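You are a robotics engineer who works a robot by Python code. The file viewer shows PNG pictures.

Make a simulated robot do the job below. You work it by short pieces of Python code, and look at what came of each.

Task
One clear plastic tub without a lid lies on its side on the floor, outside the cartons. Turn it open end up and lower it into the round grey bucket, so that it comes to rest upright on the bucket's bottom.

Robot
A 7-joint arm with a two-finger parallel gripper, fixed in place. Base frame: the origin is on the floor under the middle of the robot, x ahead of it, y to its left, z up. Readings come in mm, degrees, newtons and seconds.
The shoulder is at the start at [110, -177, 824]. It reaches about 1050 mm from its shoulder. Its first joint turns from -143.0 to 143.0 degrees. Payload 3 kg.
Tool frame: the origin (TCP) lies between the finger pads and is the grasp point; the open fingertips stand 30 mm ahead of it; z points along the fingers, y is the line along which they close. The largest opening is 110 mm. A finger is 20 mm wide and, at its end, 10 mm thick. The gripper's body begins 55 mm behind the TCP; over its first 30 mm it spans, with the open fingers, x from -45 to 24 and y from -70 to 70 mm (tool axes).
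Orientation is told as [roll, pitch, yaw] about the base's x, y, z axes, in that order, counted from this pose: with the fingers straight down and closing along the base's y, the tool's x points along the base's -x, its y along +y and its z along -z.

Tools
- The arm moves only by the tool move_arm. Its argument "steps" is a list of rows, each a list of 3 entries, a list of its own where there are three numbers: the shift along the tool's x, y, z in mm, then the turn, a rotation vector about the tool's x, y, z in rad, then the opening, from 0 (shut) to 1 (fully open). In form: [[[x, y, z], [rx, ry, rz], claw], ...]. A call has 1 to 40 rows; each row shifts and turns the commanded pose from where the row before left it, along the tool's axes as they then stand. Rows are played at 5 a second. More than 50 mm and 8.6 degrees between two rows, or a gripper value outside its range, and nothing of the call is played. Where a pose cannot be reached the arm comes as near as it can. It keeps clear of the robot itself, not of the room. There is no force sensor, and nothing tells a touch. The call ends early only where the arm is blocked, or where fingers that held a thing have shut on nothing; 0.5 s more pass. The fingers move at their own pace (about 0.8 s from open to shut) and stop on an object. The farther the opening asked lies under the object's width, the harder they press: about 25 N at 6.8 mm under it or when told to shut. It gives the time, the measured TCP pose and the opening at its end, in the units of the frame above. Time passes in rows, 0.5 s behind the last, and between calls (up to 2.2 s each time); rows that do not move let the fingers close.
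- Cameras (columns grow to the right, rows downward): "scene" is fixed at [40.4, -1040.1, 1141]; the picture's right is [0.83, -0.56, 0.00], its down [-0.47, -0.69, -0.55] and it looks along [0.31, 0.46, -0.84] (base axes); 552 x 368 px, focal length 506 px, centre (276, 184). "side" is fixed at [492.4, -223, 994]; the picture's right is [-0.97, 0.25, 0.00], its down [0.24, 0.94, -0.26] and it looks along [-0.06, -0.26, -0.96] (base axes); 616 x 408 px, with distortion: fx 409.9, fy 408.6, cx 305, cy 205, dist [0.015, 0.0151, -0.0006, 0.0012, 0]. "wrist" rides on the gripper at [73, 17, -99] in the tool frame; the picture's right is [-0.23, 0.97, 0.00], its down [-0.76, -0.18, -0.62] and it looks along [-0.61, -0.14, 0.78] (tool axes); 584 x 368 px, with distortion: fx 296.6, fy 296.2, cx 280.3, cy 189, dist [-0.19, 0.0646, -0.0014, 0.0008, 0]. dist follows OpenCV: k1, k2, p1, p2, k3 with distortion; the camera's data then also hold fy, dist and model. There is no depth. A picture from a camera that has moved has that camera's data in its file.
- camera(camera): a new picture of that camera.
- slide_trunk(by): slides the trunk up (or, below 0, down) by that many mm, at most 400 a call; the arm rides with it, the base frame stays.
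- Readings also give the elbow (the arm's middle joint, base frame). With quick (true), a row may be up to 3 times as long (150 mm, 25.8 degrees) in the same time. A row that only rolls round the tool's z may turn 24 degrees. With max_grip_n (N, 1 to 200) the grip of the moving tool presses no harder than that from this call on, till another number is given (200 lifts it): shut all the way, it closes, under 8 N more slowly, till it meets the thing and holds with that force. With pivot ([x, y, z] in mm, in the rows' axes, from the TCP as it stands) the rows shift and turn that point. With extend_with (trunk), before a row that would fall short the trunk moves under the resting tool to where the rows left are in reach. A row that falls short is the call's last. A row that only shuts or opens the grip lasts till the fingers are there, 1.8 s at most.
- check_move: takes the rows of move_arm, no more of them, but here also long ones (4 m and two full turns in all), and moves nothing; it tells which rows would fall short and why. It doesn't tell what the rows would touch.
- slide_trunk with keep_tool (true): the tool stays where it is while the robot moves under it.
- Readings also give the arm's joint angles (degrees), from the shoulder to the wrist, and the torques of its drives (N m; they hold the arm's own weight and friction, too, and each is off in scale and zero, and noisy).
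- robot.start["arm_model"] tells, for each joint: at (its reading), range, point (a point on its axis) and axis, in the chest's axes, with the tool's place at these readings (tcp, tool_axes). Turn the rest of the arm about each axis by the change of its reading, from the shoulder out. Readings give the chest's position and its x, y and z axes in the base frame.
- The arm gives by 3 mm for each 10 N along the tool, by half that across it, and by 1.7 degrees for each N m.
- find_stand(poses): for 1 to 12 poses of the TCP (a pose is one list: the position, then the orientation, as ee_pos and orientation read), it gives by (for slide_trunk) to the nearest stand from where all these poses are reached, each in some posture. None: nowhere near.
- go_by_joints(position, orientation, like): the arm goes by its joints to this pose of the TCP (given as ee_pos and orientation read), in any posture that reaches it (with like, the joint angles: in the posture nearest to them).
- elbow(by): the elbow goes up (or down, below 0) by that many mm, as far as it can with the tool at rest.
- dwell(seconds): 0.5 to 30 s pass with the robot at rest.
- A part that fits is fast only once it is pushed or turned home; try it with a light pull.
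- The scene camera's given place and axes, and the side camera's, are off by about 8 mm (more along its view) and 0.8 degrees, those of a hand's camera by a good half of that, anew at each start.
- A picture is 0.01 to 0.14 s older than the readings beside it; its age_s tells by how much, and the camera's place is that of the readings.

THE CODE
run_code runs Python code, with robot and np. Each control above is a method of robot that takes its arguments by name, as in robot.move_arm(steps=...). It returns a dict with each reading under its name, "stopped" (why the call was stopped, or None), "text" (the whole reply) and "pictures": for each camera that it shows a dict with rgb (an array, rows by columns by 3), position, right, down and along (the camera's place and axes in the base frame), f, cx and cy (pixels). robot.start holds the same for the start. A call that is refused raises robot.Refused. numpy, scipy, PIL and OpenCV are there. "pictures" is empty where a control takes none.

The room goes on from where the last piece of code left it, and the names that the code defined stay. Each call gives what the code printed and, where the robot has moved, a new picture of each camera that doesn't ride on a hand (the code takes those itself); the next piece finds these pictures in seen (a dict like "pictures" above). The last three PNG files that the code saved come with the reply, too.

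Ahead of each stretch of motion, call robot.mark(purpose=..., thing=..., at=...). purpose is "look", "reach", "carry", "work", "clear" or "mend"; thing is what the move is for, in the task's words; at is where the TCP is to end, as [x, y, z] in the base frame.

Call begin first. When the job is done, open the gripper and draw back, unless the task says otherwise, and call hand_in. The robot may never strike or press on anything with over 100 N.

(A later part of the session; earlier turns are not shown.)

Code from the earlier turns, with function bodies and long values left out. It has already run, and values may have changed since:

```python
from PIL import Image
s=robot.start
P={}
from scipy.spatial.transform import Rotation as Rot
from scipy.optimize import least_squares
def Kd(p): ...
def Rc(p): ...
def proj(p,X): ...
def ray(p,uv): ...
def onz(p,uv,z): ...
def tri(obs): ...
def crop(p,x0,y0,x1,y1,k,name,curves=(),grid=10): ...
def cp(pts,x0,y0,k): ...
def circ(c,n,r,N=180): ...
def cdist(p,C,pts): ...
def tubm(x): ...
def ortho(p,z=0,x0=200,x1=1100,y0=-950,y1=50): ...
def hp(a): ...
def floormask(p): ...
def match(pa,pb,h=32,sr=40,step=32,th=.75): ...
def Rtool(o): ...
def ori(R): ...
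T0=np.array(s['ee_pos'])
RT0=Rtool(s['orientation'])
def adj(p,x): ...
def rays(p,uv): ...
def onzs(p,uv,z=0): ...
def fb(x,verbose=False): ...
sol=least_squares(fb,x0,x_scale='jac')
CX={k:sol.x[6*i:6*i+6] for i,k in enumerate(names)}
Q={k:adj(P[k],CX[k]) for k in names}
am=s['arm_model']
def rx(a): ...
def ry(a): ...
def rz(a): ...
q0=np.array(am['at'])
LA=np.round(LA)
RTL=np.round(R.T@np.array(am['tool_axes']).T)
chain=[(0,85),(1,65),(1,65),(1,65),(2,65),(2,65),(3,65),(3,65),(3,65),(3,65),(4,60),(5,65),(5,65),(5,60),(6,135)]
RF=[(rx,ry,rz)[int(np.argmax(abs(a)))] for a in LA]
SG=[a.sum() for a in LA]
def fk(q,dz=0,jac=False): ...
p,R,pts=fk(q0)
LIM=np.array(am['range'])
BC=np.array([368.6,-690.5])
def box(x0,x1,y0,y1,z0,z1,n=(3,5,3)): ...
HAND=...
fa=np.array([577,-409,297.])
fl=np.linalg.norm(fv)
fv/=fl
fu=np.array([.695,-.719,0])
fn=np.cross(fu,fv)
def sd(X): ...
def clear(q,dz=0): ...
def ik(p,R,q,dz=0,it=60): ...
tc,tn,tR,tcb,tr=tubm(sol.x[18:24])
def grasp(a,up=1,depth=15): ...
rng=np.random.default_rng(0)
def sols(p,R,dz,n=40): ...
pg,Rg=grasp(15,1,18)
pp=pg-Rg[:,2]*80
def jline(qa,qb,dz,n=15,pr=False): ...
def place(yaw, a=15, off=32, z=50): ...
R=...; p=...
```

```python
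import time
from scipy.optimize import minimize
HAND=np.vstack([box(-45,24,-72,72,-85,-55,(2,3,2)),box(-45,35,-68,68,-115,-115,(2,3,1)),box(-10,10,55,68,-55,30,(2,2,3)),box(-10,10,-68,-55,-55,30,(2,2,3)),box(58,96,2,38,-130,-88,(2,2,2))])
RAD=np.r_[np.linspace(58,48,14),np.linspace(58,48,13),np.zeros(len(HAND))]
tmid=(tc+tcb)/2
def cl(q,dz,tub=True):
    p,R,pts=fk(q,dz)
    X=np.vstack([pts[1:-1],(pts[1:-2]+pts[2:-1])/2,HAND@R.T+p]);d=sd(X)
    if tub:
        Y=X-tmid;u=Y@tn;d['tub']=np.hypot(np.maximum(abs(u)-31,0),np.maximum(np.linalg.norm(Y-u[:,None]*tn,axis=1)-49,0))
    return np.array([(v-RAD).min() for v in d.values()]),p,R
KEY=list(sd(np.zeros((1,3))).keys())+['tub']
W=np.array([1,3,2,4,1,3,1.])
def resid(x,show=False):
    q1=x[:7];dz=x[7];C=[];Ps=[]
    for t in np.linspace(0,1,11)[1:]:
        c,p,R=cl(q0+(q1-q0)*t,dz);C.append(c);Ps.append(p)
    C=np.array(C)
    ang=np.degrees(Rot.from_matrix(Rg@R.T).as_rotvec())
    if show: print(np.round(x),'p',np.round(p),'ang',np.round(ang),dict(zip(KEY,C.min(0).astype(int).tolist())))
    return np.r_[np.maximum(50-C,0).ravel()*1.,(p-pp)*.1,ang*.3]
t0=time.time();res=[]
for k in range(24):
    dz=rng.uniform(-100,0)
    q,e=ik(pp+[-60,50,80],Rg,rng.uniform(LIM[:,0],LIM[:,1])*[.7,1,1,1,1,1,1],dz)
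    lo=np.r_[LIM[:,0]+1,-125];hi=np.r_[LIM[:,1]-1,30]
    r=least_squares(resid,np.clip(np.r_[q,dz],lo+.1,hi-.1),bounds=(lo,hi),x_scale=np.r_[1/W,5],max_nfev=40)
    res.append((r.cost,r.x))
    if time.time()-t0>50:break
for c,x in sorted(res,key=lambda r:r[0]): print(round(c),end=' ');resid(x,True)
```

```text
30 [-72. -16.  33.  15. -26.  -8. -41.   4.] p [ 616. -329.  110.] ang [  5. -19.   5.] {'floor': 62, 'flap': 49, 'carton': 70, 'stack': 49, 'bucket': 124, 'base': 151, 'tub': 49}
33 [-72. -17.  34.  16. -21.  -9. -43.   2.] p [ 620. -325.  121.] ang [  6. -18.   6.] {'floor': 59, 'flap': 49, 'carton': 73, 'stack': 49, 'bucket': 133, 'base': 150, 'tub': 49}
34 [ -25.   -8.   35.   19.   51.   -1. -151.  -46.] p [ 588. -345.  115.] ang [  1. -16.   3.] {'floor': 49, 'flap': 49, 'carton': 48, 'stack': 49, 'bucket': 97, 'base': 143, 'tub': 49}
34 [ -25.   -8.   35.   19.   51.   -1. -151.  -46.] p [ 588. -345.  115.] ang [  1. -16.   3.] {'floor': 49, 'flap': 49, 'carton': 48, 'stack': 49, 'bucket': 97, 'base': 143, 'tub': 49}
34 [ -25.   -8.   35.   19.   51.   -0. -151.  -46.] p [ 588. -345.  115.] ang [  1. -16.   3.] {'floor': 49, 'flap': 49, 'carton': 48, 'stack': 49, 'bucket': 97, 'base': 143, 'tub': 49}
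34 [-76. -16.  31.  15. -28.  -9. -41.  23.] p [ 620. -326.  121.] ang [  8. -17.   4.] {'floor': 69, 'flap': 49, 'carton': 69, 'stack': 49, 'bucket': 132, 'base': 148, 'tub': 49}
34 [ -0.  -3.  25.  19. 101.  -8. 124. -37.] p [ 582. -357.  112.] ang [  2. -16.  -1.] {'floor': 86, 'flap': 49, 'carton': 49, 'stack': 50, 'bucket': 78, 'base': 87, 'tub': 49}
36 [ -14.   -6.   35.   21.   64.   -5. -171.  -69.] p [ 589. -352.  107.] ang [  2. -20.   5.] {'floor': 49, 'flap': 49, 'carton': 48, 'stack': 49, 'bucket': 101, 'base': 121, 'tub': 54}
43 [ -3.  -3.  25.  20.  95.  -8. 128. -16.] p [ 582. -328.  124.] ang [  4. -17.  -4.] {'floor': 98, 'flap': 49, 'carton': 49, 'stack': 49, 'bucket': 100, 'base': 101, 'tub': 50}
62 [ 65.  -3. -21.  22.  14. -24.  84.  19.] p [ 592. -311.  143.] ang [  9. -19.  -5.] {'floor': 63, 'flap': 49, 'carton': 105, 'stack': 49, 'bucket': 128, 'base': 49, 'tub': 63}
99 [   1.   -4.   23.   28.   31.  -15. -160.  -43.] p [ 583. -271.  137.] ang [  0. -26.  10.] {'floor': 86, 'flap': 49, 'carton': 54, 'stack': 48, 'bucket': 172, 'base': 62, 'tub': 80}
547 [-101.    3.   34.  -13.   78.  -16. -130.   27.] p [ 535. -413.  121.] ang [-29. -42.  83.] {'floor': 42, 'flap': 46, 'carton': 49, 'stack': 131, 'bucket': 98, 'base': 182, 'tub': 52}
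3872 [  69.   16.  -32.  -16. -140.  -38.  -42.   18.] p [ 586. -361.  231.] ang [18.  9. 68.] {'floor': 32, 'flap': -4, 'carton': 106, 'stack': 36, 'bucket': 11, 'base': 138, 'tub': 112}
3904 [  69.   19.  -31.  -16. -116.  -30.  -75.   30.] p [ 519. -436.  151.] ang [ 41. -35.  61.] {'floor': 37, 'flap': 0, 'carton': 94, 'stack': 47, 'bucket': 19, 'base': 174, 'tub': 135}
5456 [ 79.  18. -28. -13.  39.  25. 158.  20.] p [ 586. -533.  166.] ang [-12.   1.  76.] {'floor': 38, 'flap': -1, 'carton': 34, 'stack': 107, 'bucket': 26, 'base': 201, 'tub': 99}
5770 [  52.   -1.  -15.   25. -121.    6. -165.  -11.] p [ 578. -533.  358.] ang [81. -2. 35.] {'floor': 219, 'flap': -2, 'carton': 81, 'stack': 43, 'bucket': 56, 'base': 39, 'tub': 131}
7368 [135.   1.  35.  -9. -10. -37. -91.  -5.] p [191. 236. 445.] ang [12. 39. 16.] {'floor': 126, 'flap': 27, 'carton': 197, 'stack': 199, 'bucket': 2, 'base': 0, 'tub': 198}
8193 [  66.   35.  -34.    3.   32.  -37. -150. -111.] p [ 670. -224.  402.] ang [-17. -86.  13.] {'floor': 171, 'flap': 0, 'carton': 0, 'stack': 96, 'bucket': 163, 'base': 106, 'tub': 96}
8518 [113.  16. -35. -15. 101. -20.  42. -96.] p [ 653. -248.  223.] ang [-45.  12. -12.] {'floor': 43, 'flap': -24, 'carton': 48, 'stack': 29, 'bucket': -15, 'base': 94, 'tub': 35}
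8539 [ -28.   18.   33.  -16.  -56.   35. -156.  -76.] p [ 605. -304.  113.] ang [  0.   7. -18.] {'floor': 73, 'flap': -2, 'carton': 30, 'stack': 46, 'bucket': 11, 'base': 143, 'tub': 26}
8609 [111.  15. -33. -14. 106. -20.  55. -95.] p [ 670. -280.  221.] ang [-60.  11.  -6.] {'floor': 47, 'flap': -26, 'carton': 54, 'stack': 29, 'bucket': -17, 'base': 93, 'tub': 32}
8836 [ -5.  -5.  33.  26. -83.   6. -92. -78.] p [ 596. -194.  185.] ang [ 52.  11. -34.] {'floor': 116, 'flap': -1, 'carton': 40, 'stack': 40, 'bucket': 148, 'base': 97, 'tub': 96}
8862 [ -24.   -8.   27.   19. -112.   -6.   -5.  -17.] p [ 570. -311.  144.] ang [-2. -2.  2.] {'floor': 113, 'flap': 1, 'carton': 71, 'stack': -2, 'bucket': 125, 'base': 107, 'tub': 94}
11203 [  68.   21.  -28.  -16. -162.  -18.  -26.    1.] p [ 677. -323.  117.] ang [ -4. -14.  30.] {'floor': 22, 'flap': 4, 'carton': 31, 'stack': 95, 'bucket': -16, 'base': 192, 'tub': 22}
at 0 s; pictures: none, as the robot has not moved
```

```python
from scipy.spatial.transform import Slerp
def cart(q,dz,p1,R1,n=6):
    p,R,_=fk(q,dz);sl=Slerp([0,1],Rot.from_matrix([R,R1]));out=[]
    for t in np.linspace(0,1,n+1)[1:]:
        q,e=ik(p+(p1-p)*t,sl(t).as_matrix(),q,dz);out.append((q,e))
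    return out
def resid2(x,d1,d2,show=False):
    q1=x[:7];C=[];Ps=[]
    for t in np.linspace(0,1,13)[1:]:
        c,p,R=cl(q0+(q1-q0)*t,d1);C.append(c);Ps.append(p)
    c,p,R=cl(q1,d2);c[-1]+=25;c[0]+=20;C.append(c)
    C=np.array(C)
    ang=np.degrees(Rot.from_matrix(Rg@R.T).as_rotvec())
    if show:
        print(d1,d2,np.round(x),'p',np.round(p),'ang',np.round(ang),dict(zip(KEY,C.min(0).astype(int).tolist())),'minz',np.round(np.array(Ps)[:,2].min()))
        q,e=cart(q1,d2,pg,Rg)[-1];print('    grasp',np.round(q),round(e,1),clear(q,d2))
    return np.r_[np.maximum(60-C,0).ravel()*1.,(p-pp)*.2,ang*1.5]
best={}
for d1,d2 in ((0,-60),(0,-80),(0,-100),(-60,-60),(-80,-80),(-110,-110)):
    for x in ([-72,-16,33,15,-26,-8,-41],[-110,-20,20,15,-26,-20,-20]):
        r=least_squares(resid2,x,args=(d1,d2),bounds=(LIM[:,0]+1,LIM[:,1]-1),x_scale=1/W,max_nfev=60)
        print(round(r.cost),end=' ');resid2(r.x,d1,d2,True);best[d1,d2]=r.x
```

```text
902 0 -60 [-74. -18.  34.  16. -25. -10. -36.] p [ 625. -321.   70.] ang [  7. -16.   3.] {'floor': 60, 'flap': 45, 'carton': 70, 'stack': 44, 'bucket': 110, 'base': 149, 'tub': 47} minz 130.0
    grasp [-117.  -15.   14.    6.  -63.  -15.   13.] 0.0 {'floor': 20, 'flap': 121, 'carton': 26, 'stack': 48, 'bucket': 105, 'base': 171}
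867 0 -60 [-74. -18.  35.  16. -24. -10. -37.] p [ 623. -319.   70.] ang [  7. -17.   3.] {'floor': 60, 'flap': 46, 'carton': 71, 'stack': 45, 'bucket': 111, 'base': 149, 'tub': 47} minz 130.0
    grasp [-117.  -15.   14.    6.  -63.  -15.   13.] 0.0 {'floor': 20, 'flap': 121, 'carton': 26, 'stack': 48, 'bucket': 105, 'base': 171}
1091 0 -80 [-75. -18.  35.  16. -27. -10. -29.] p [ 624. -316.   55.] ang [  3. -16.   4.] {'floor': 50, 'flap': 42, 'carton': 70, 'stack': 39, 'bucket': 103, 'base': 146, 'tub': 48} minz 135.0
    grasp [-109.  -16.   18.    8.  -60.  -15.    7.] 0.0 {'floor': 20, 'flap': 121, 'carton': 26, 'stack': 57, 'bucket': 93, 'base': 180}
1103 0 -80 [-76. -18.  35.  16. -25. -10. -31.] p [ 625. -319.   54.] ang [  4. -16.   4.] {'floor': 47, 'flap': 42, 'carton': 71, 'stack': 40, 'bucket': 104, 'base': 146, 'tub': 48} minz 132.0
    grasp [-110.  -17.   18.    8.  -60.  -15.    7.] 0.0 {'floor': 20, 'flap': 121, 'carton': 26, 'stack': 57, 'bucket': 93, 'base': 181}
1579 0 -100 [-77. -19.  35.  17. -33. -10. -22.] p [ 623. -315.   40.] ang [  2. -15.   1.] {'floor': 36, 'flap': 38, 'carton': 70, 'stack': 39, 'bucket': 92, 'base': 143, 'tub': 48} minz 140.0
    grasp [-103.  -17.   21.   10.  -57.  -14.    3.] 0.0 {'floor': 20, 'flap': 121, 'carton': 26, 'stack': 61, 'bucket': 85, 'base': 181}
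1817 0 -100 [-88. -21.  35.  17. -37. -15. -21.] p [ 654. -246.   83.] ang [  8.  -4. -10.] {'floor': 68, 'flap': 46, 'carton': 45, 'stack': 40, 'bucket': 117, 'base': 129, 'tub': 25} minz 140.0
    grasp [-106.  -18.   20.   11.  -53.  -15.    2.] 0.0 {'floor': 20, 'flap': 121, 'carton': 26, 'stack': 66, 'bucket': 84, 'base': 190}
2902 -60 -60 [-57. -15.  35.  13. -35.  -9. -31.] p [ 630. -468.  122.] ang [ 4. -8. 21.] {'floor': 41, 'flap': 35, 'carton': 110, 'stack': 36, 'bucket': 53, 'base': 131, 'tub': 47} minz 112.0
    grasp [-116.  -15.   14.    5.  -66.  -15.   15.] 0.0 {'floor': 20, 'flap': 121, 'carton': 26, 'stack': 44, 'bucket': 106, 'base': 165}
2901 -60 -60 [-57. -15.  35.  13. -34.  -8. -30.] p [ 634. -469.  122.] ang [ 2. -8. 21.] {'floor': 40, 'flap': 35, 'carton': 109, 'stack': 38, 'bucket': 52, 'base': 131, 'tub': 46} minz 112.0
    grasp [-116.  -15.   14.    5.  -66.  -15.   15.] 0.0 {'floor': 20, 'flap': 121, 'carton': 26, 'stack': 44, 'bucket': 106, 'base': 165}
3074 -80 -80 [-56. -12.  35.  11. -37.  -6. -30.] p [ 659. -482.  117.] ang [ 0. -8. 24.] {'floor': 40, 'flap': 32, 'carton': 96, 'stack': 43, 'bucket': 53, 'base': 112, 'tub': 48} minz 109.0
    grasp [-107.  -16.   18.    8.  -63.  -14.    9.] 0.0 {'floor': 20, 'flap': 121, 'carton': 26, 'stack': 52, 'bucket': 95, 'base': 173}
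3073 -80 -80 [-57. -12.  35.  11. -37.  -6. -28.] p [ 660. -481.  118.] ang [-1. -7. 24.] {'floor': 40, 'flap': 32, 'carton': 95, 'stack': 43, 'bucket': 53, 'base': 112, 'tub': 48} minz 109.0
    grasp [-107.  -16.   18.    8.  -63.  -14.    9.] 0.0 {'floor': 20, 'flap': 121, 'carton': 26, 'stack': 52, 'bucket': 95, 'base': 173}
4184 -110 -110 [-46.  -9.  35.  11. -41.  -5. -47.] p [ 651. -494.   94.] ang [11. -7. 23.] {'floor': 39, 'flap': 38, 'carton': 87, 'stack': 30, 'bucket': 57, 'base': 84, 'tub': 47} minz 94.0
    grasp [-95. -16.  24.   9. -64. -13.   5.] 0.0 {'floor': 20, 'flap': 121, 'carton': 26, 'stack': 51, 'bucket': 86, 'base': 160}
4180 -110 -110 [-48.  -9.  35.  11. -41.  -5. -48.] p [ 656. -493.   96.] ang [12. -6. 23.] {'floor': 38, 'flap': 38, 'carton': 86, 'stack': 31, 'bucket': 58, 'base': 84, 'tub': 46} minz 96.0
    grasp [-96. -16.  24.   9. -63. -13.   4.] 0.0 {'floor': 20, 'flap': 121, 'carton': 26, 'stack': 53, 'bucket': 85, 'base': 163}
at 0 s; pictures: none, as the robot has not moved
```

```python
q1=best[0,-60]
pa=fk(q0)[0];pb=fk(q1)[0]
for t in np.linspace(0,1,21):
    q=q0+(q1-q0)*t;c,p,R=cl(q,0);u=(pb-pa)/np.linalg.norm(pb-pa);dev=np.linalg.norm((p-pa)-u*((p-pa)@u))
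    print(round(t,2),np.round(p),np.round(R[:,2],2),np.round(R[:,0],2),int(dev),int(np.linalg.norm(p-pa-(pb-pa)*t)),c.astype(int))
print(KEY);print(np.round(fk(q1)[2]))
qg=cart(q1,-80,pg,Rg)[-1][0];print(np.round(fk(qg,-80)[2]))
```

```text
0.0 [ 567. -219.  306.] [ 0. -0. -1.] [-1. -0. -0.] 0 0 [275  76 124 218 252 213 214]
0.05 [ 571. -220.  278.] [ 0.03 -0.04 -1.  ] [-1.   -0.04 -0.03] 12 19 [245  61 118 211 250 207 188]
0.1 [ 574. -225.  252.] [ 0.06 -0.09 -0.99] [-0.99 -0.1  -0.05] 22 36 [214  53 117 194 247 203 165]
0.15 [ 576. -232.  227.] [ 0.09 -0.14 -0.99] [-0.98 -0.17 -0.07] 30 52 [186  53 117 175 245 198 145]
0.2 [ 577. -241.  205.] [ 0.13 -0.2  -0.97] [-0.97 -0.24 -0.08] 35 66 [159  55 118 155 242 194 127]
0.25 [ 577. -252.  185.] [ 0.17 -0.26 -0.95] [-0.94 -0.33 -0.08] 37 77 [134  59 117 139 240 191 111]
0.3 [ 578. -264.  169.] [ 0.22 -0.32 -0.92] [-0.9  -0.42 -0.07] 38 85 [114  65 115 128 236 188  99]
0.35 [ 580. -277.  156.] [ 0.28 -0.38 -0.88] [-0.85 -0.52 -0.04] 37 91 [ 96  73 114 121 232 187  88]
0.4 [ 582. -290.  146.] [ 0.34 -0.42 -0.84] [-0.78 -0.62 -0.  ] 35 95 [ 83  81 112 114 226 185  80]
0.45 [ 586. -302.  139.] [ 0.41 -0.46 -0.79] [-0.7  -0.71  0.05] 32 95 [ 73  81 109 114 213 183  72]
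0.5 [ 590. -312.  135.] [ 0.48 -0.48 -0.74] [-0.59 -0.79  0.13] 29 93 [ 66  81 107 120 200 174  66]
0.55 [ 595. -320.  133.] [ 0.55 -0.48 -0.68] [-0.47 -0.85  0.22] 25 88 [ 63  82 105 102 190 165  62]
0.6 [ 601. -325.  133.] [ 0.63 -0.46 -0.63] [-0.34 -0.89  0.31] 22 81 [ 62  84 105  86 181 156  59]
0.65 [ 607. -328.  134.] [ 0.69 -0.43 -0.58] [-0.2  -0.88  0.42] 18 72 [ 65  88 103  72 172 150  57]
0.7 [ 613. -329.  136.] [ 0.76 -0.38 -0.53] [-0.05 -0.85  0.53] 15 62 [ 69  77  91  61 168 148  57]
0.75 [ 617. -327.  137.] [ 0.81 -0.31 -0.5 ] [ 0.1  -0.77  0.63] 12 50 [ 75  66  81  53 167 150  58]
0.8 [ 621. -325.  137.] [ 0.84 -0.24 -0.48] [ 0.23 -0.65  0.73] 9 39 [ 82  59  73  48 172 155  59]
0.85 [ 623. -321.  137.] [ 0.87 -0.16 -0.47] [ 0.35 -0.49  0.8 ] 6 27 [ 89  55  70  48 164 163  60]
0.9 [ 624. -318.  135.] [ 0.87 -0.07 -0.48] [ 0.44 -0.3   0.85] 3 17 [ 96  50  70  52 154 175  58]
0.95 [ 624. -317.  133.] [ 0.86  0.   -0.5 ] [ 0.5  -0.09  0.86] 2 7 [103  46  77  61 143 189  52]
1.0 [ 623. -319.  130.] [ 0.84  0.07 -0.54] [0.53 0.13 0.84] 0 0 [100  46  89  74 131 205  47]
['floor', 'flap', 'carton', 'stack', 'bucket', 'base', 'tub']
[[ 110. -177.  824.]
 [ 110. -177.  739.]
 [ 105. -196.  677.]
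 [  94. -233.  624.]
 [  80. -283.  586.]
 [ 104. -335.  555.]
 [ 158. -369.  542.]
 [ 213. -391.  514.]
 [ 264. -399.  475.]
 [ 308. -394.  427.]
 [ 340. -375.  374.]
 [ 369. -357.  325.]
 [ 410. -342.  276.]
 [ 459. -332.  234.]
 [ 509. -328.  202.]
 [ 623. -319.  130.]]
[[ 110. -177.  744.]
 [ 110. -177.  659.]
 [ 116. -194.  597.]
 [ 128. -228.  542.]
 [ 144. -274.  499.]
 [ 178. -312.  459.]
 [ 226. -337.  424.]
 [ 273. -357.  383.]
 [ 316. -370.  336.]
 [ 354. -377.  284.]
 [ 388. -377.  229.]
 [ 419. -377.  178.]
 [ 466. -373.  132.]
 [ 522. -366.  100.]
 [ 579. -356.   85.]
 [ 707. -334.   50.]]
at 0 s; pictures: none, as the robot has not moved
```

```python
def pose1(p,pitch,az):
    a=np.radians(pitch);h=np.array([np.cos(np.radians(az)),np.sin(np.radians(az)),0]);U=np.array([0,0,1.])
    z=h*np.cos(a)-U*np.sin(a);x=h*np.sin(a)+U*np.cos(a);return np.array(p,float),np.c_[x,np.cross(z,x),z]
for p_,pi_,az in (([618,-322,130],31,6),([615,-330,128],30,8),([610,-322,130],30,8),([620,-322,130],28,8)):
    p1,R1=pose1(p_,pi_,az);print(p_,pi_,az)
    for dq in ([15,4,0,0,0,0,0],[5,2,0,0,0,0,0],[0]*7,[-10,0,-3,0,0,0,0],[-25,0,-9,0,0,0,0]):
        q,e=ik(p1,R1,q1+dq,0);C=np.array([cl(q0+(q-q0)*t,0)[0] for t in np.linspace(0,1,30)])
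        print('  ',np.round(q),round(e,1),C.min(0).astype(int))
```

```text
[618, -322, 130] 31 6
   [-64. -15.  34.  16. -38.  -7. -33.] 0.0 [101  23  58  57 122 162  50]
   [-69. -17.  34.  16. -34.  -9. -30.] 0.0 [ 81  41  66  50 122 153  51]
   [-73. -18.  34.  16. -31. -10. -28.] 0.0 [ 71  43  71  44 122 147  51]
   [-78. -19.  34.  17. -28. -11. -26.] 0.0 [ 53  43  78  34 123 136  51]
   [-88. -22.  33.  18. -22. -14. -21.] 0.0 [ 25  43  91  12 125 114  51]
[615, -330, 128] 30 8
   [-66. -16.  33.  15. -48.  -8. -22.] 0.0 [104  21  61  51 107 156  50]
   [-71. -17.  33.  16. -43.  -9. -21.] 0.0 [ 83  40  69  42 107 147  54]
   [-75. -18.  33.  16. -40. -10. -21.] 0.0 [ 69  40  75  35 107 140  54]
   [-80. -20.  32.  16. -36. -11. -20.] 0.0 [ 52  40  84  24 108 129  54]
   [-89. -22.  31.  18. -30. -14. -18.] 0.0 [ 23  40  97   3 109 108  54]
[610, -322, 130] 30 8
   [-64. -16.  34.  16. -45.  -8. -26.] 0.0 [106  21  61  50 114 157  53]
   [-70. -17.  34.  16. -40.  -9. -25.] 0.0 [ 83  41  69  42 114 147  56]
   [-73. -18.  34.  17. -37. -10. -24.] 0.0 [ 72  47  75  36 114 141  56]
   [-79. -20.  33.  17. -33. -12. -22.] 0.0 [ 54  47  84  25 115 130  56]
   [-88. -22.  32.  18. -27. -15. -19.] 0.0 [ 25  47  99   4 116 108  56]
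[620, -322, 130] 28 8
   [-68. -15.  32.  15. -49.  -8. -22.] 0.0 [102  24  57  46 112 152  46]
   [-72. -17.  32.  16. -44. -10. -22.] 0.0 [ 82  41  64  39 112 143  49]
   [-76. -18.  32.  16. -41. -11. -21.] 0.0 [ 68  45  70  32 112 136  49]
   [-80. -19.  32.  16. -37. -12. -21.] 0.0 [ 52  45  78  22 112 126  49]
   [-89. -21.  30.  18. -31. -15. -18.] 0.0 [ 24  45  90   2 114 105  49]
at 0 s; pictures: none, as the robot has not moved
```

```python
p1,R1=pose1([619,-322,130],31.5,6);ql,e=ik(p1,R1,q1+[3,1,0,0,0,0,0],0);print(np.round(ql,1),ori(R1))
robot.mark(purpose='reach',thing='clear plastic tub lying on its side',at=[float(v) for v in np.round(pg)])
r=robot.go_by_joints(position=p1.tolist(),orientation=ori(R1).tolist(),like=ql.tolist())
def st(r):
    global cur
    cur=r;print(r['text'],r['stopped']);q=np.array(r['joint angles']);dz=r['chest position'][2]-739.5
    print('fk',np.round(fk(q,dz)[0],1),dict(zip(KEY,cl(q,dz)[0].astype(int).tolist())));return q,dz
q,dz=st(r)
W1=robot.camera(camera='wrist')['pictures']['wrist'];r1=r
Image.fromarray(W1['rgb']).resize((1168,736),Image.LANCZOS).save('w.png')
```

```text
[-70.7 -17.1  34.5  16.  -31.8  -8.9 -29.7] [   0.    58.5 -174. ]
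time: 5.2
ee_pos: [618.4, -322.4, 130.5]
orientation: [-0.1, 58.6, -174.2]
finger_gap: 110.0
joint angles: [-69.2, -16.8, 34.9, 16.1, -31.5, -8.7, -31.0]
joint torques: [0.12, -2.96, 5.15, -1.0, -0.7, -0.94, -0.38]
elbow: [291.5, -397.1, 418.4]
trunk travel left (down, up): [-131.0, 759.0]
chest position: [0.9, -2.0, 739.4]
chest axes: [[1.0, 0.0, -0.001], [0.0, 1.0, 0.0023], [0.001, -0.0023, 1.0]] None
fk [ 618.3 -319.2  131.8] {'floor': 107, 'flap': 43, 'carton': 92, 'stack': 70, 'bucket': 125, 'base': 201, 'tub': 51}
at 5 s; pictures: scene, side, w.png
```

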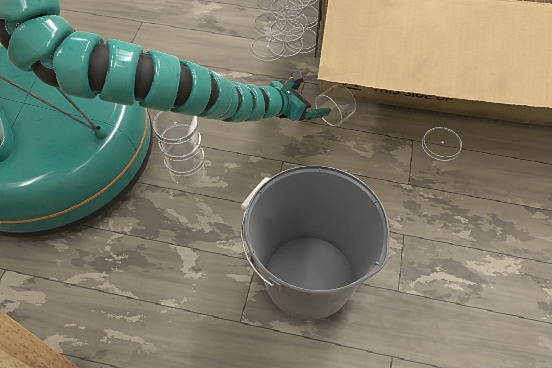

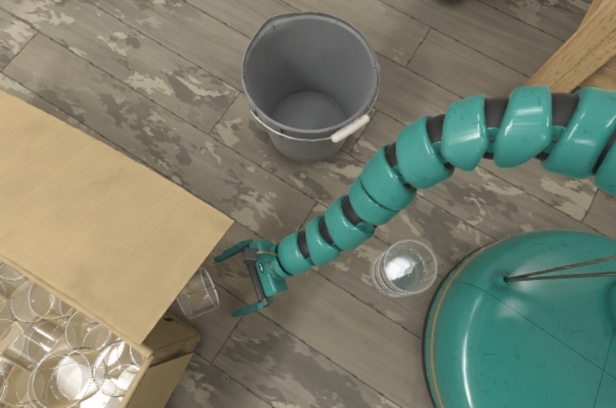

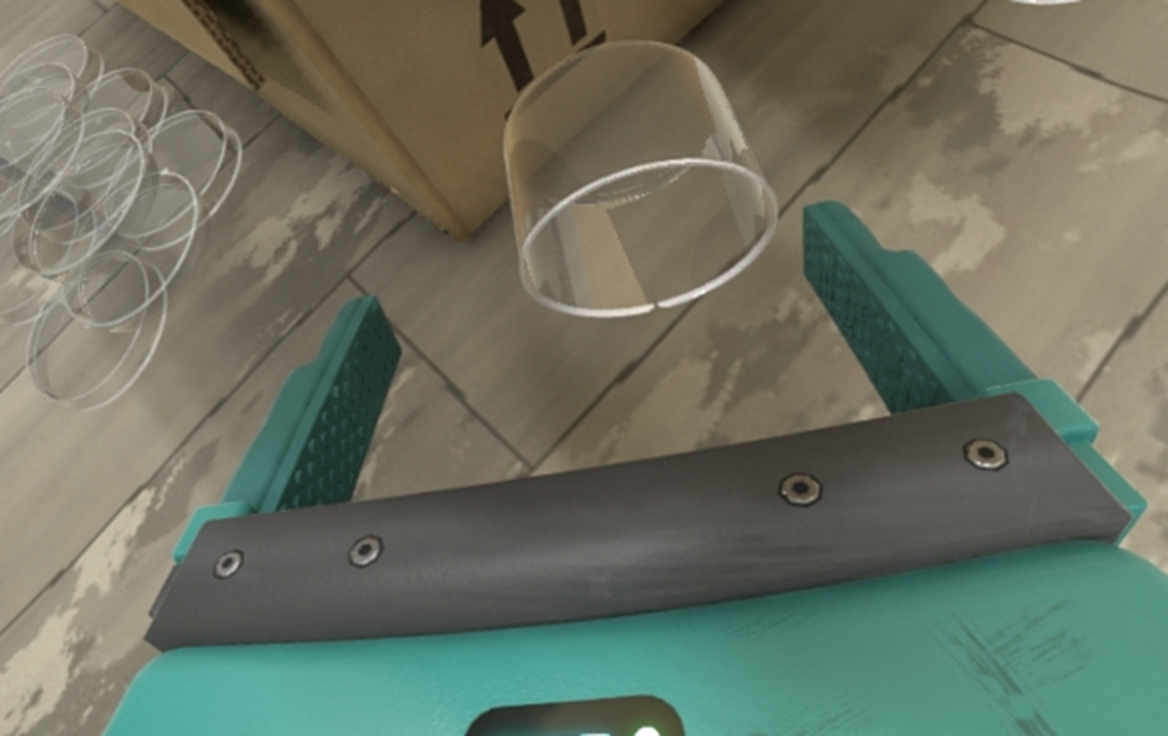

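```python
S1=dict(seen)
T1=np.array(r1['ee_pos']);RT1=Rtool(r1['orientation'])
print('cam in tool',RT1.T@(W1['position']-T1)); print(np.round(Rc(W1)@RT1,4),np.round(Rc(P['wrist'])@RT0,4))
W1a=adj(W1,CX['wrist'])
crop(W1a,240,10,400,170,6,'a.png',curves=[(circ(tc,tn,tR,60),(255,0,0)),(circ(tcb,tn,tr,60),(0,255,0))])
F=np.array([[x,y,z] for x in(-9.5,9.5) for y in(-55,55) for z in (30,20,10,0)])
crop(adj(S1['side'],CX['side']),170,210,330,340,6,'b.png',curves=[(F@RT1.T+T1,(255,0,0)),(HAND@RT1.T+T1,(255,255,255)),(circ(tc,tn,tR,40),(255,0,0))])
crop(adj(S1['scene'],CX['scene']),230,50,370,150,7,'c.png',curves=[(F@RT1.T+T1,(255,0,0)),(HAND@RT1.T+T1,(255,255,255)),(circ(tc,tn,tR,40),(255,0,0))])
```

```text
cam in tool [ 72.97096193  19.97893329 -97.37597722]
[[-0.2273  0.9738  0.0019]
 [-0.7603 -0.1763 -0.6251]
 [-0.6084 -0.1435  0.7805]] [[-2.244e-01  9.745e-01 -3.000e-04]
 [-7.619e-01 -1.757e-01 -6.233e-01]
 [-6.074e-01 -1.396e-01  7.819e-01]]
at 5 s; pictures: a.png, b.png, c.png
```

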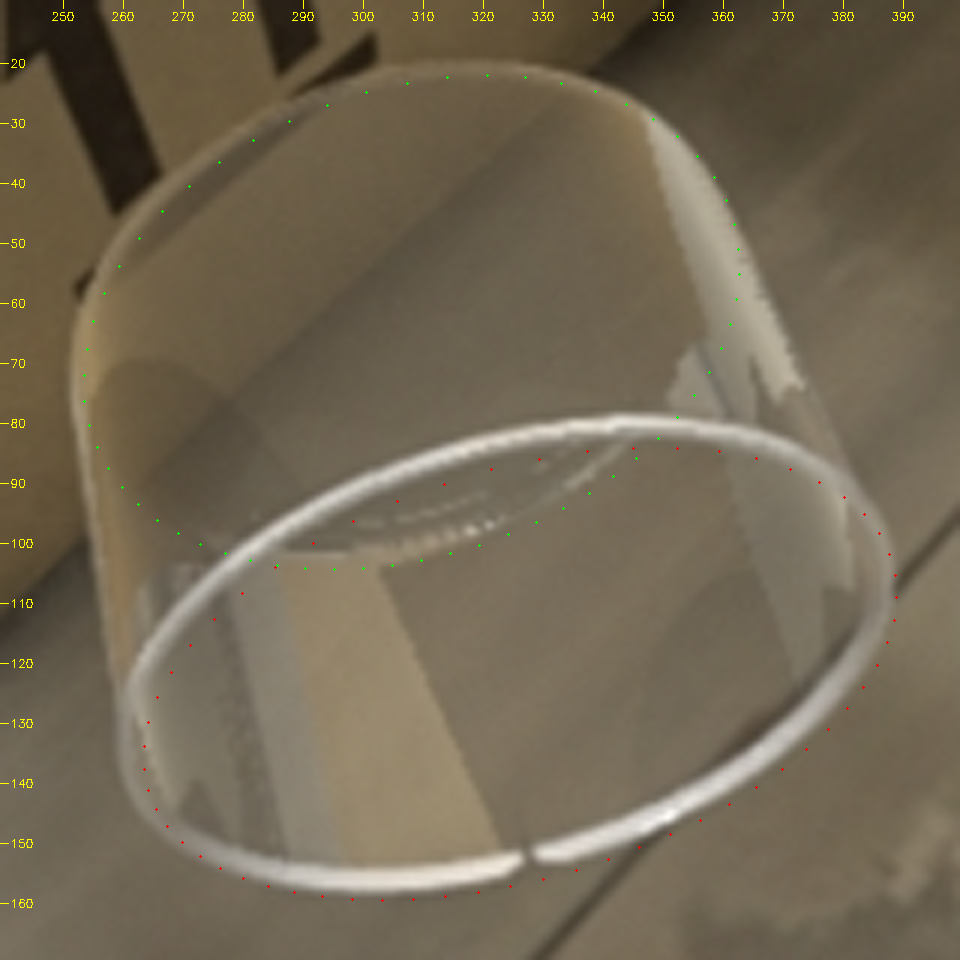

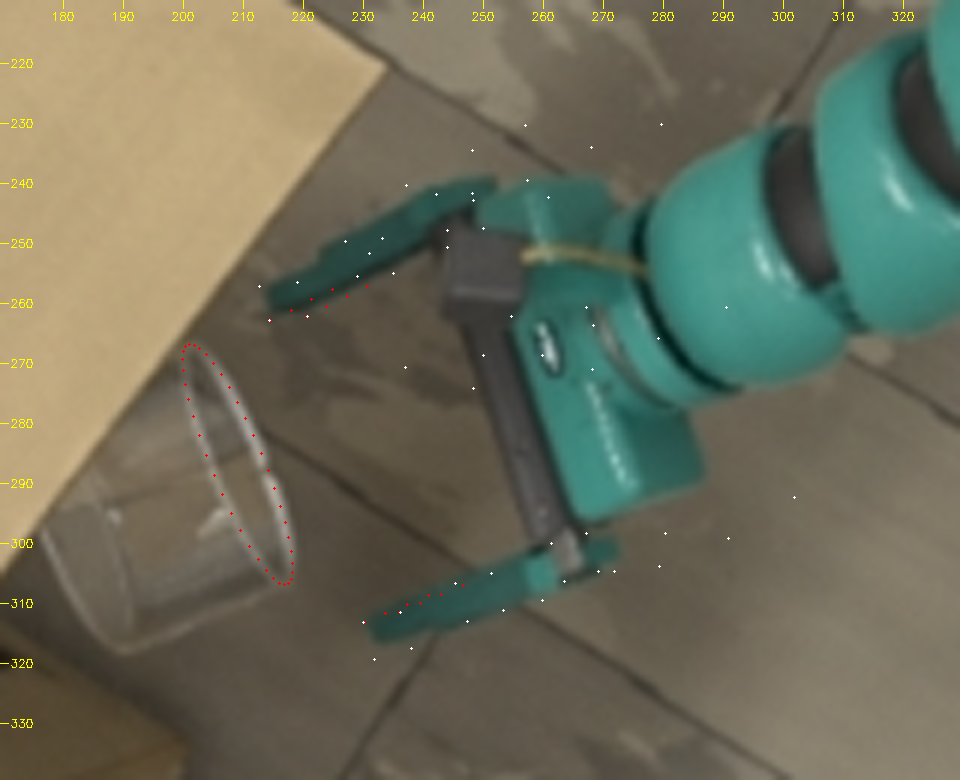

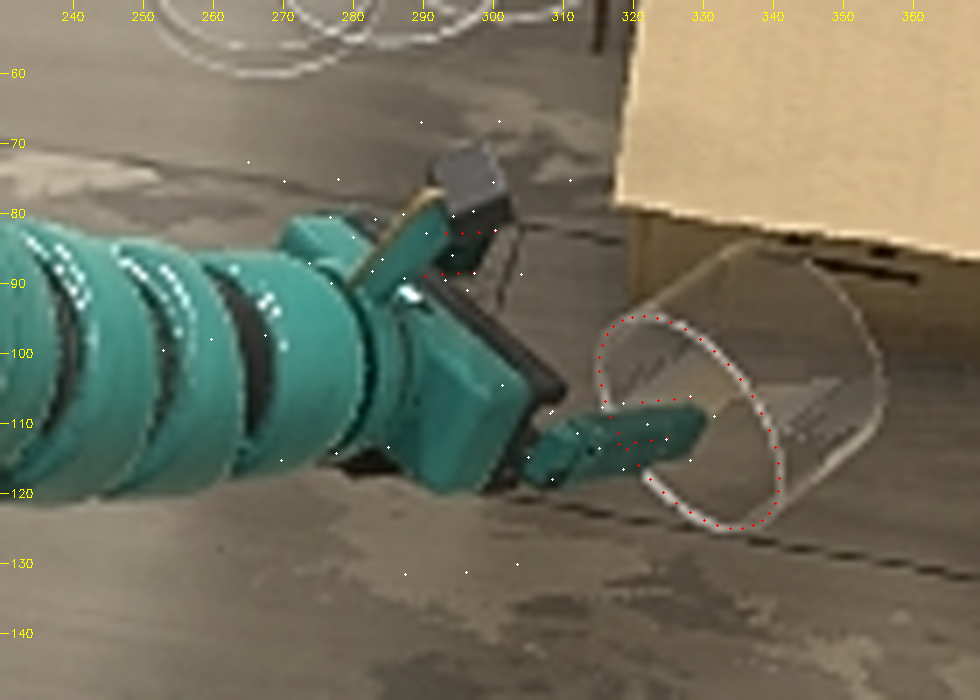

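```python
r=robot.slide_trunk(by=-72);q,dz=st(r)
def rows(poses,claw,p=None,R=None):
    p=np.array(cur['ee_pos']) if p is None else p;R=Rtool(cur['orientation']) if R is None else R
    out=[]
    for i,(p2,R2) in enumerate(poses):
        out.append([(R.T@(p2-p)).tolist(),Rot.from_matrix(R.T@R2).as_rotvec().tolist(),float(claw[i] if np.ndim(claw) else claw)]);p,R=p2,R2
    return out
def line(p1,R1,n,p=None,R=None,ease=True):
    p=np.array(cur['ee_pos']) if p is None else p;R=Rtool(cur['orientation']) if R is None else R
    sl=Slerp([0,1],Rot.from_matrix([R,R1]));ts=np.linspace(0,1,n+1)[1:]
    if ease: ts=np.clip(.4*ts+.6*ts*ts*(3-2*ts),0,1)
    return [(p+(p1-p)*t,sl(t).as_matrix()) for t in ts]
print(robot.check_move(steps=rows(line(pg,Rg,6),1))['text'])
W2=robot.camera(camera='wrist')['pictures']['wrist'];r2=r;W2a=adj(W2,CX['wrist'])
crop(W2a,200,0,460,160,4,'a.png',curves=[(circ(tc,tn,tR,60),(255,0,0)),(circ(tcb,tn,tr,60),(0,255,0))])
```

```text
time: 6.5
ee_pos: [619.1, -321.9, 57.8]
orientation: [-0.1, 58.6, -174.2]
finger_gap: 110.0
joint angles: [-69.1, -16.7, 34.8, 16.0, -31.7, -8.7, -31.1]
joint torques: [-0.93, -2.71, 5.41, -0.95, -0.89, -0.95, -0.29]
elbow: [294.8, -398.7, 346.4]
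trunk travel left (down, up): [-59.0, 831.0]
chest position: [0.8, -0.6, 667.4]
chest axes: [[1.0, 0.0, -0.001], [0.0, 1.0, 0.0023], [0.001, -0.0023, 1.0]] None
fk [ 619.8 -321.3   60.5] {'floor': 36, 'flap': 95, 'carton': 91, 'stack': 38, 'bucket': 102, 'base': 181, 'tub': 39}
every row is in reach
at 7 s; pictures: scene, side, a.png
```

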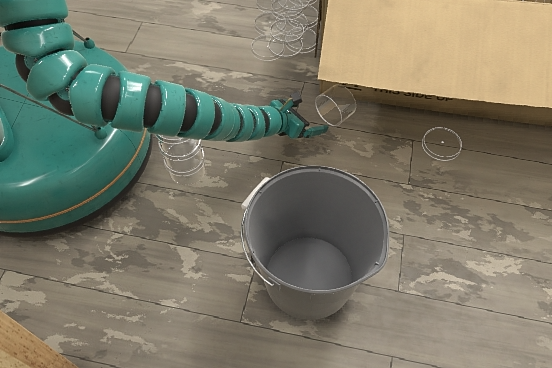

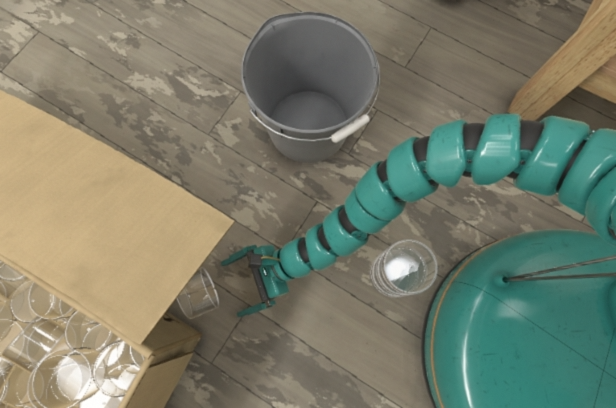

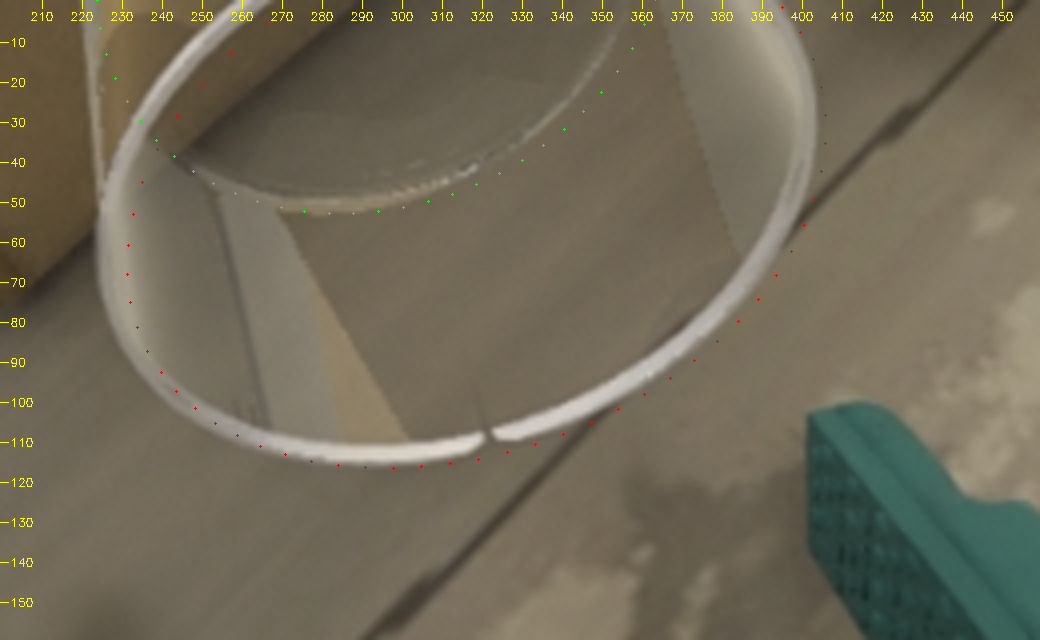

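```python
rim1=cp([(135,680),(180,615),(250,548),(350,490),(450,452),(550,430),(640,423),(740,434),(820,468),(875,525),(878,610),(830,690),(760,755),(670,815),(570,850),(460,873),(370,880),(270,870),(190,842),(135,780)],240,10,6)
bot1=cp([(75,380),(90,290),(140,205),(230,135),(330,88),(430,68),(530,68),(610,92)],240,10,6)
rim2=cp([(250,3),(190,58),(140,120),(113,190),(106,260),(130,345),(190,405),(280,443),(380,455),(460,443),(540,423),(630,380),(720,312),(780,230),(805,140),(800,60)],200,0,4)
for cam,ri in((W1a,rim1),(W2a,rim2)):
    def f(x):
        n=np.array([np.cos(x[3]),np.sin(x[3]),x[4]])
        return cdist(cam,circ(x[:3],n,48.7),ri)
    s_=least_squares(f,np.r_[tc,3.31,0.015],x_scale=[1,1,1,.02,.02]);print(np.round(s_.x,3),np.degrees(s_.x[3]),s_.fun.std())
def f(x):
    n=np.array([np.cos(x[3]),np.sin(x[3]),x[4]])
    return np.r_[cdist(W1a,circ(x[:3],n,x[5]),rim1),cdist(W2a,circ(x[:3],n,x[5]),rim2),cdist(W1a,circ(x[:3]-n*x[7],n,x[6]),bot1)]
s_=least_squares(f,np.r_[tc,3.31,0.015,48.7,47,62],x_scale=[1,1,1,.02,.02,1,1,1]);print(np.round(s_.x,3),np.degrees(s_.x[3]),s_.fun.std())
hx=-np.r_[tn[:2],0];hx/=np.linalg.norm(hx)
ppre=tc+[2,1.5,0]-hx*42+[0,0,5]
for qq,e in cart(q,dz,ppre,Rg): print(np.round(qq),round(e,1),cl(qq,dz)[0].astype(int))
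for qq,e in cart(qq,dz,pg,Rg): print(np.round(qq),round(e,1),cl(qq,dz)[0].astype(int))
```

```text
[ 6.91427e+02 -3.35007e+02  5.23080e+01  3.31100e+00  8.00000e-03] 189.68084989615724 0.2615249504173283
[ 6.90950e+02 -3.34122e+02  5.13930e+01  3.30300e+00 -3.00000e-03] 189.24627027202393 0.2940938619400013
[ 6.93070e+02 -3.34461e+02  4.95020e+01  3.31100e+00  4.00000e-03
  4.95320e+01  4.71580e+01  6.18440e+01] 189.6991537985457 0.4239182717794656
[-71. -17.  33.  15. -40.  -9. -25.] 0.0 [ 36  97  87  36  95 182  34]
[-75. -17.  31.  15. -47. -11. -19.] 0.0 [ 36  99  84  37  89 184  28]
[-80. -17.  28.  14. -51. -12. -14.] 0.0 [ 36 102  81  40  83 186  23]
[-85. -17.  26.  14. -55. -13. -10.] 0.0 [ 33 106  79  44  78 189  18]
[-90. -17.  23.  13. -59. -15.  -6.] 0.0 [ 29 110  76  48  75 191  13]
[-94. -17.  21.  12. -63. -16.  -2.] 0.0 [ 25 115  75  50  73 190   9]
[-96. -17.  20.  11. -63. -16.  -0.] 0.0 [ 24 114  66  50  77 187   5]
[-98. -16.  20.  10. -64. -15.   2.] 0.0 [ 23 115  58  50  81 184   5]
[-100.  -16.   19.    9.  -65.  -15.    4.] 0.0 [ 22 116  50  49  85 180   5]
[-103.  -16.   19.    8.  -65.  -15.    6.] 0.0 [ 22 118  42  49  90 176   5]
[-106.  -15.   18.    7.  -66.  -14.    9.] 0.0 [ 21 120  34  49  95 172   5]
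[-109.  -15.   17.    6.  -66.  -14.   12.] 0.0 [ 20 121  26  47 101 167   6]
at 7 s; pictures: none, as the robot has not moved
```

```python
tc2=np.array([691.5,-334.7,50.5])
ppre=tc2-hx*42+[0,0,4]
r=robot.move_arm(steps=rows(line(ppre,Rg,6),1));q,dz=st(r);r3=r
W3=robot.camera(camera='wrist')['pictures']['wrist'];W3a=adj(W3,CX['wrist'])
crop(W3a,120,0,480,260,3,'a.png',curves=[(circ(tc2,tn,tR,60),(255,0,0))],grid=20)
```

```text
time: 8.1
ee_pos: [652.1, -342.6, 54.9]
orientation: [0.4, 74.8, -169.6]
finger_gap: 110.0
joint angles: [-94.1, -17.1, 21.1, 12.0, -61.7, -15.9, -2.9]
joint torques: [0.25, -7.31, 4.64, -1.05, -0.21, -1.34, -0.32]
elbow: [308.8, -408.5, 297.9]
joints allow a turn about the tool's z of: [170.0, -200.0]
trunk travel left (down, up): [-59.0, 831.0]
chest position: [0.9, -0.7, 667.5]
chest axes: [[1.0, -0.0001, -0.0012], [0.0001, 1.0, 0.0024], [0.0012, -0.0024, 1.0]] None
fk [ 650.7 -341.9   56.5] {'floor': 27, 'flap': 112, 'carton': 74, 'stack': 51, 'bucket': 72, 'base': 193, 'tub': 9}
at 8 s; pictures: scene, side, a.png
```

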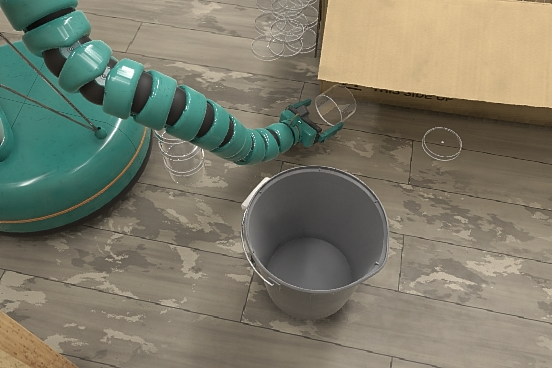

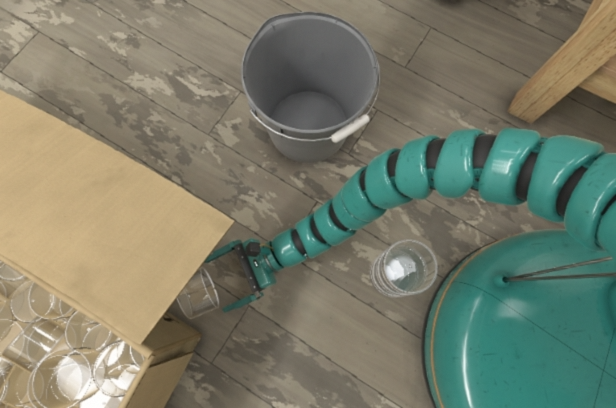

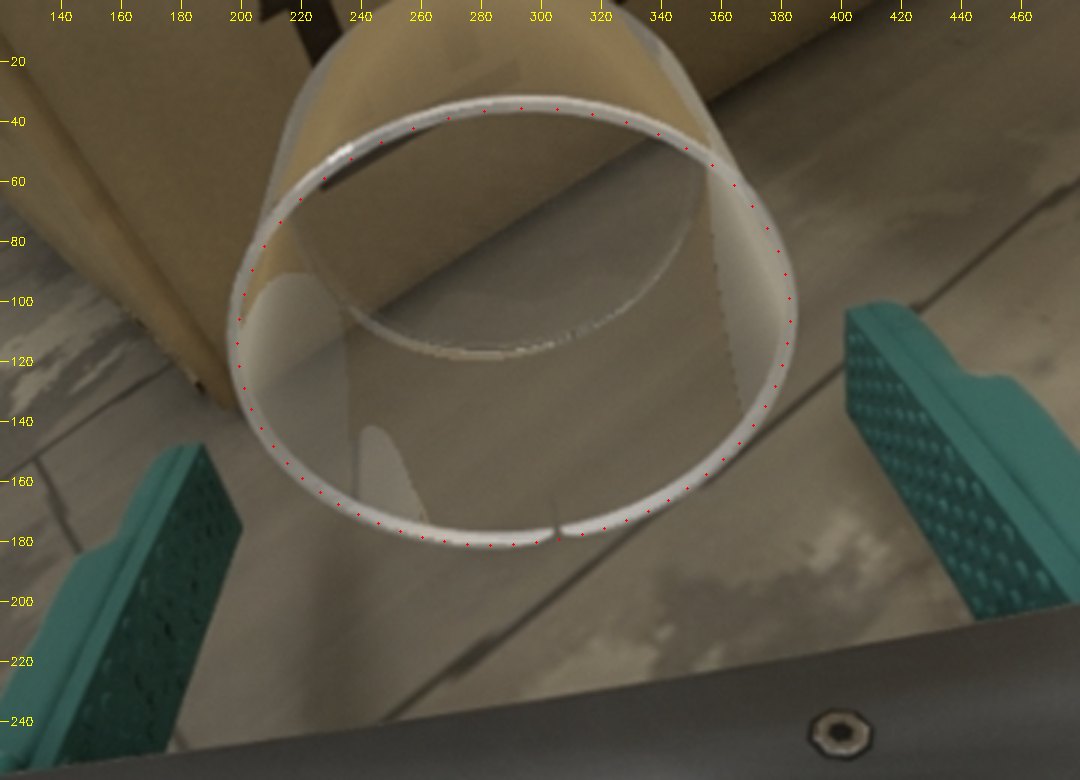

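```python
WT=dict(Q['wrist']);WT['position']=RT0.T@(Q['wrist']['position']-T0);WT['right'],WT['down'],WT['along']=Rc(Q['wrist'])@RT0
rim3=cp([(233,345),(245,270),(285,200),(340,154),(430,115),(530,102),(630,118),(710,160),(770,230),(791,310),(775,390),(720,460),(650,505),(580,528),(490,540),(400,528),(320,490),(260,425)],120,0,3)
def fitrim(ri,x0,R=49.):
    f=lambda x:cdist(WT,circ(x[:3],[x[3],x[4],-1],R),ri)
    s_=least_squares(f,x0,x_scale=[1,1,1,.02,.02]);print(np.round(s_.x[:3],1),np.round(np.degrees(np.arctan(s_.x[3:])),1),s_.fun.std());return s_.x
x3=fitrim(rim3,[5,0,42,-.27,0])
c3=x3[:3];n3=np.array([x3[3],x3[4],-1]);n3/=np.linalg.norm(n3)
RT=Rtool(cur['orientation']);T=np.array(cur['ee_pos'])
print('rim in base',T+RT@c3,'axis',RT@n3,'grasp',T+RT@(c3-18*n3))
```

```text
[ 5.1 -0.2 40.9] [-15.1  -1.2] 0.37494999971494036
rim in base [ 692.21788845 -335.31756502   49.11429954] axis [-0.98812766 -0.15361697  0.00235712] grasp [ 710.00418631 -332.55245956   49.07187133]
at 8 s; pictures: none, as the robot has not moved
```

```python
pg=np.array([709.8,-332.3,49.8]);_,Rg2=pose1(pg,15,9.6)
r=robot.move_arm(steps=rows(line(pg,Rg2,6),1));q,dz=st(r);r4=r
W4=robot.camera(camera='wrist')['pictures']['wrist'];W4a=adj(W4,CX['wrist'])
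crop(W4a,60,0,560,300,2,'a.png',curves=[(circ(tc2,tn,tR,60),(255,0,0))],grid=20)
crop(adj(robot.camera(camera='scene')['pictures']['scene'],CX['scene']),260,60,380,160,8,'c.png')
```

```text
time: 9.8
ee_pos: [707.5, -332.8, 50.8]
orientation: [-0.3, 74.7, -170.5]
finger_gap: 110.0
joint angles: [-107.9, -15.2, 17.9, 6.9, -65.1, -14.1, 9.8]
joint torques: [0.25, -8.55, 4.92, -1.8, 0.19, -1.35, -0.39]
elbow: [349.1, -370.4, 284.9]
joints allow a turn about the tool's z of: [160.0, -230.0]
trunk travel left (down, up): [-59.0, 831.0]
chest position: [1.0, -0.6, 667.5]
chest axes: [[1.0, -0.0001, -0.0014], [0.0001, 1.0, 0.0022], [0.0014, -0.0022, 1.0]] None
fk [ 706.8 -328.9   51.4] {'floor': 22, 'flap': 120, 'carton': 23, 'stack': 48, 'bucket': 102, 'base': 169, 'tub': 1}
at 10 s; pictures: scene, side, a.png, c.png
```

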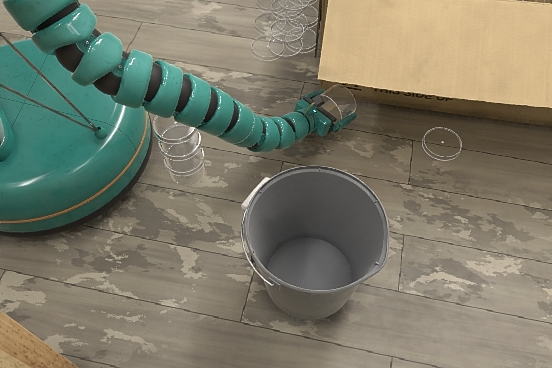

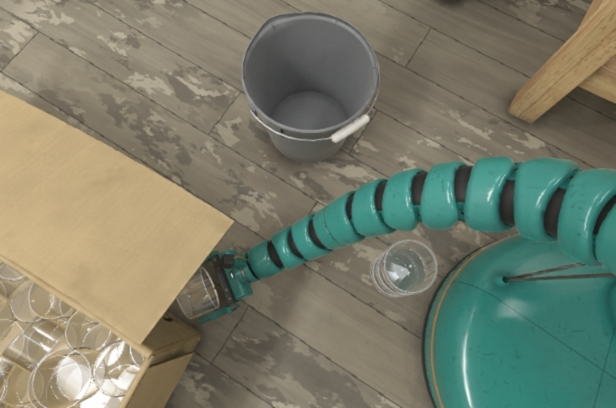

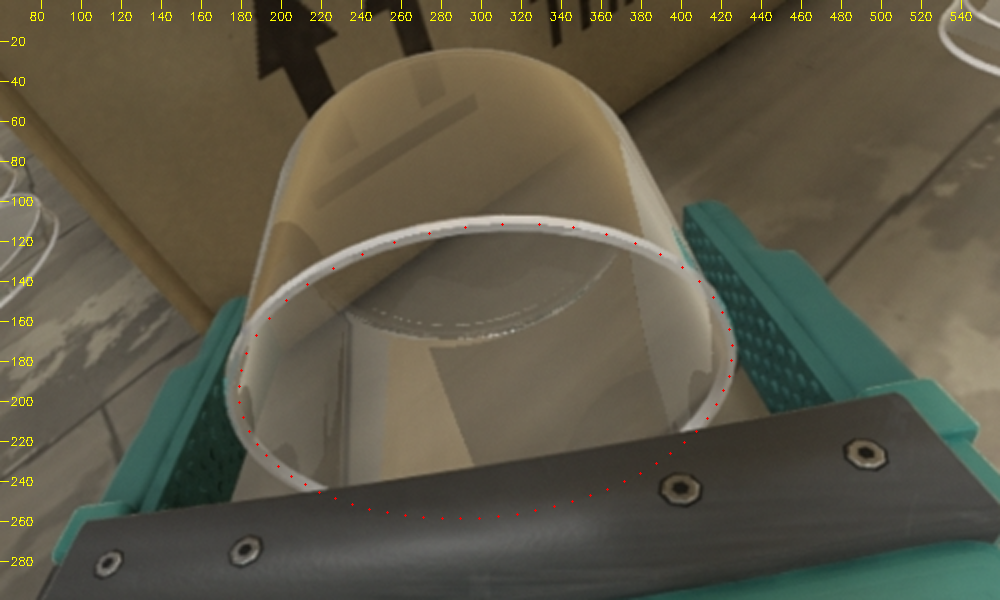

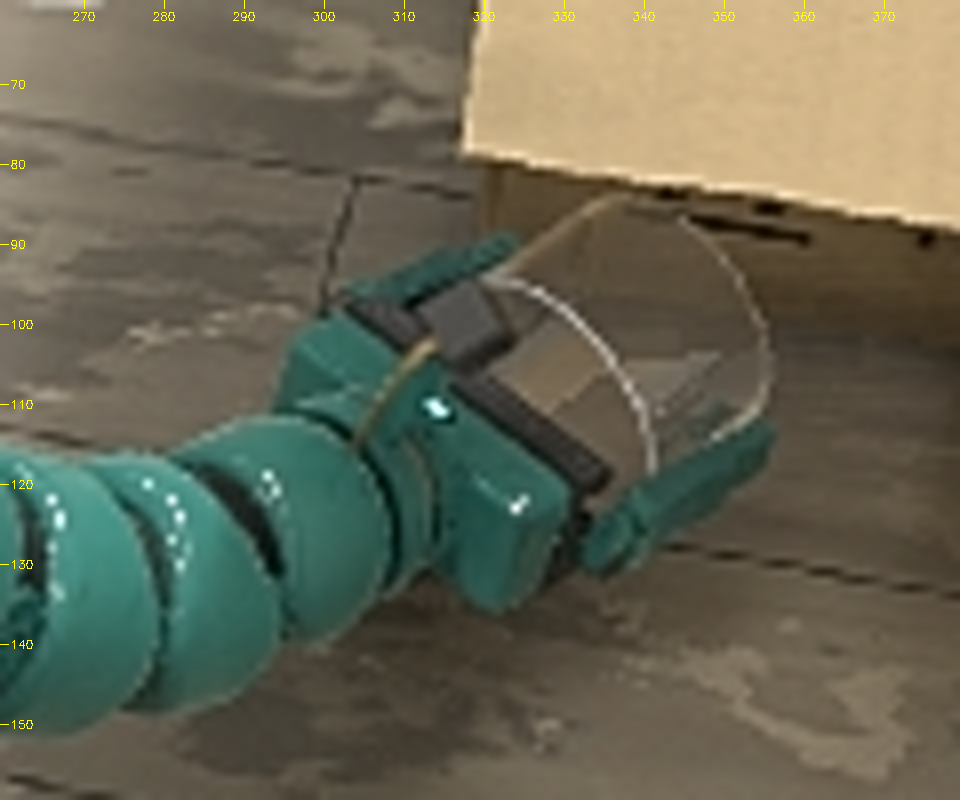

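```python
rim4=cp([(320,491),(270,465),(238,425),(231,380),(250,330),(305,281),(380,245),(450,227),(510,222),(580,227),(650,247),(705,285),(732,340),(722,395),(698,425)],60,0,2)
x4=fitrim(rim4,[-4,0,-17,-.27,0])
r=robot.move_arm(steps=[[[0,0,0],[0,0,0],0.0]],max_grip_n=12);q,dz=st(r);r5=r
W5=robot.camera(camera='wrist')['pictures']['wrist']
def wcrop(Wp,x,name='a.png'):
    c=dict(WT);c['rgb']=Wp['rgb'];crop(c,0,0,584,368,2,name,curves=[(circ(x[:3],[x[3],x[4],-1],49,50),(255,0,0))],grid=20)
wcrop(W5,x4)
```

```text
[ -5.3   0.8 -15.5] [-15.8   0.1] 0.35398330873533734
time: 11.5
ee_pos: [709.2, -331.9, 50.6]
orientation: [-0.2, 74.9, -170.6]
finger_gap: 97.1
joint angles: [-108.4, -15.2, 17.7, 6.8, -65.2, -14.2, 10.2]
joint torques: [0.24, -7.62, 4.64, -1.28, -0.01, -0.16, -0.34]
elbow: [349.9, -372.1, 281.4]
joints allow a turn about the tool's z of: [160.0, -230.0]
trunk travel left (down, up): [-59.0, 831.0]
chest position: [1.0, -0.6, 667.5]
chest axes: [[1.0, 0.0, -0.0013], [0.0, 1.0, 0.0022], [0.0013, -0.0022, 1.0]] None
fk [ 707.7 -329.    51.9] {'floor': 22, 'flap': 120, 'carton': 23, 'stack': 48, 'bucket': 102, 'base': 169, 'tub': 1}
at 12 s; pictures: scene, side, a.png
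```

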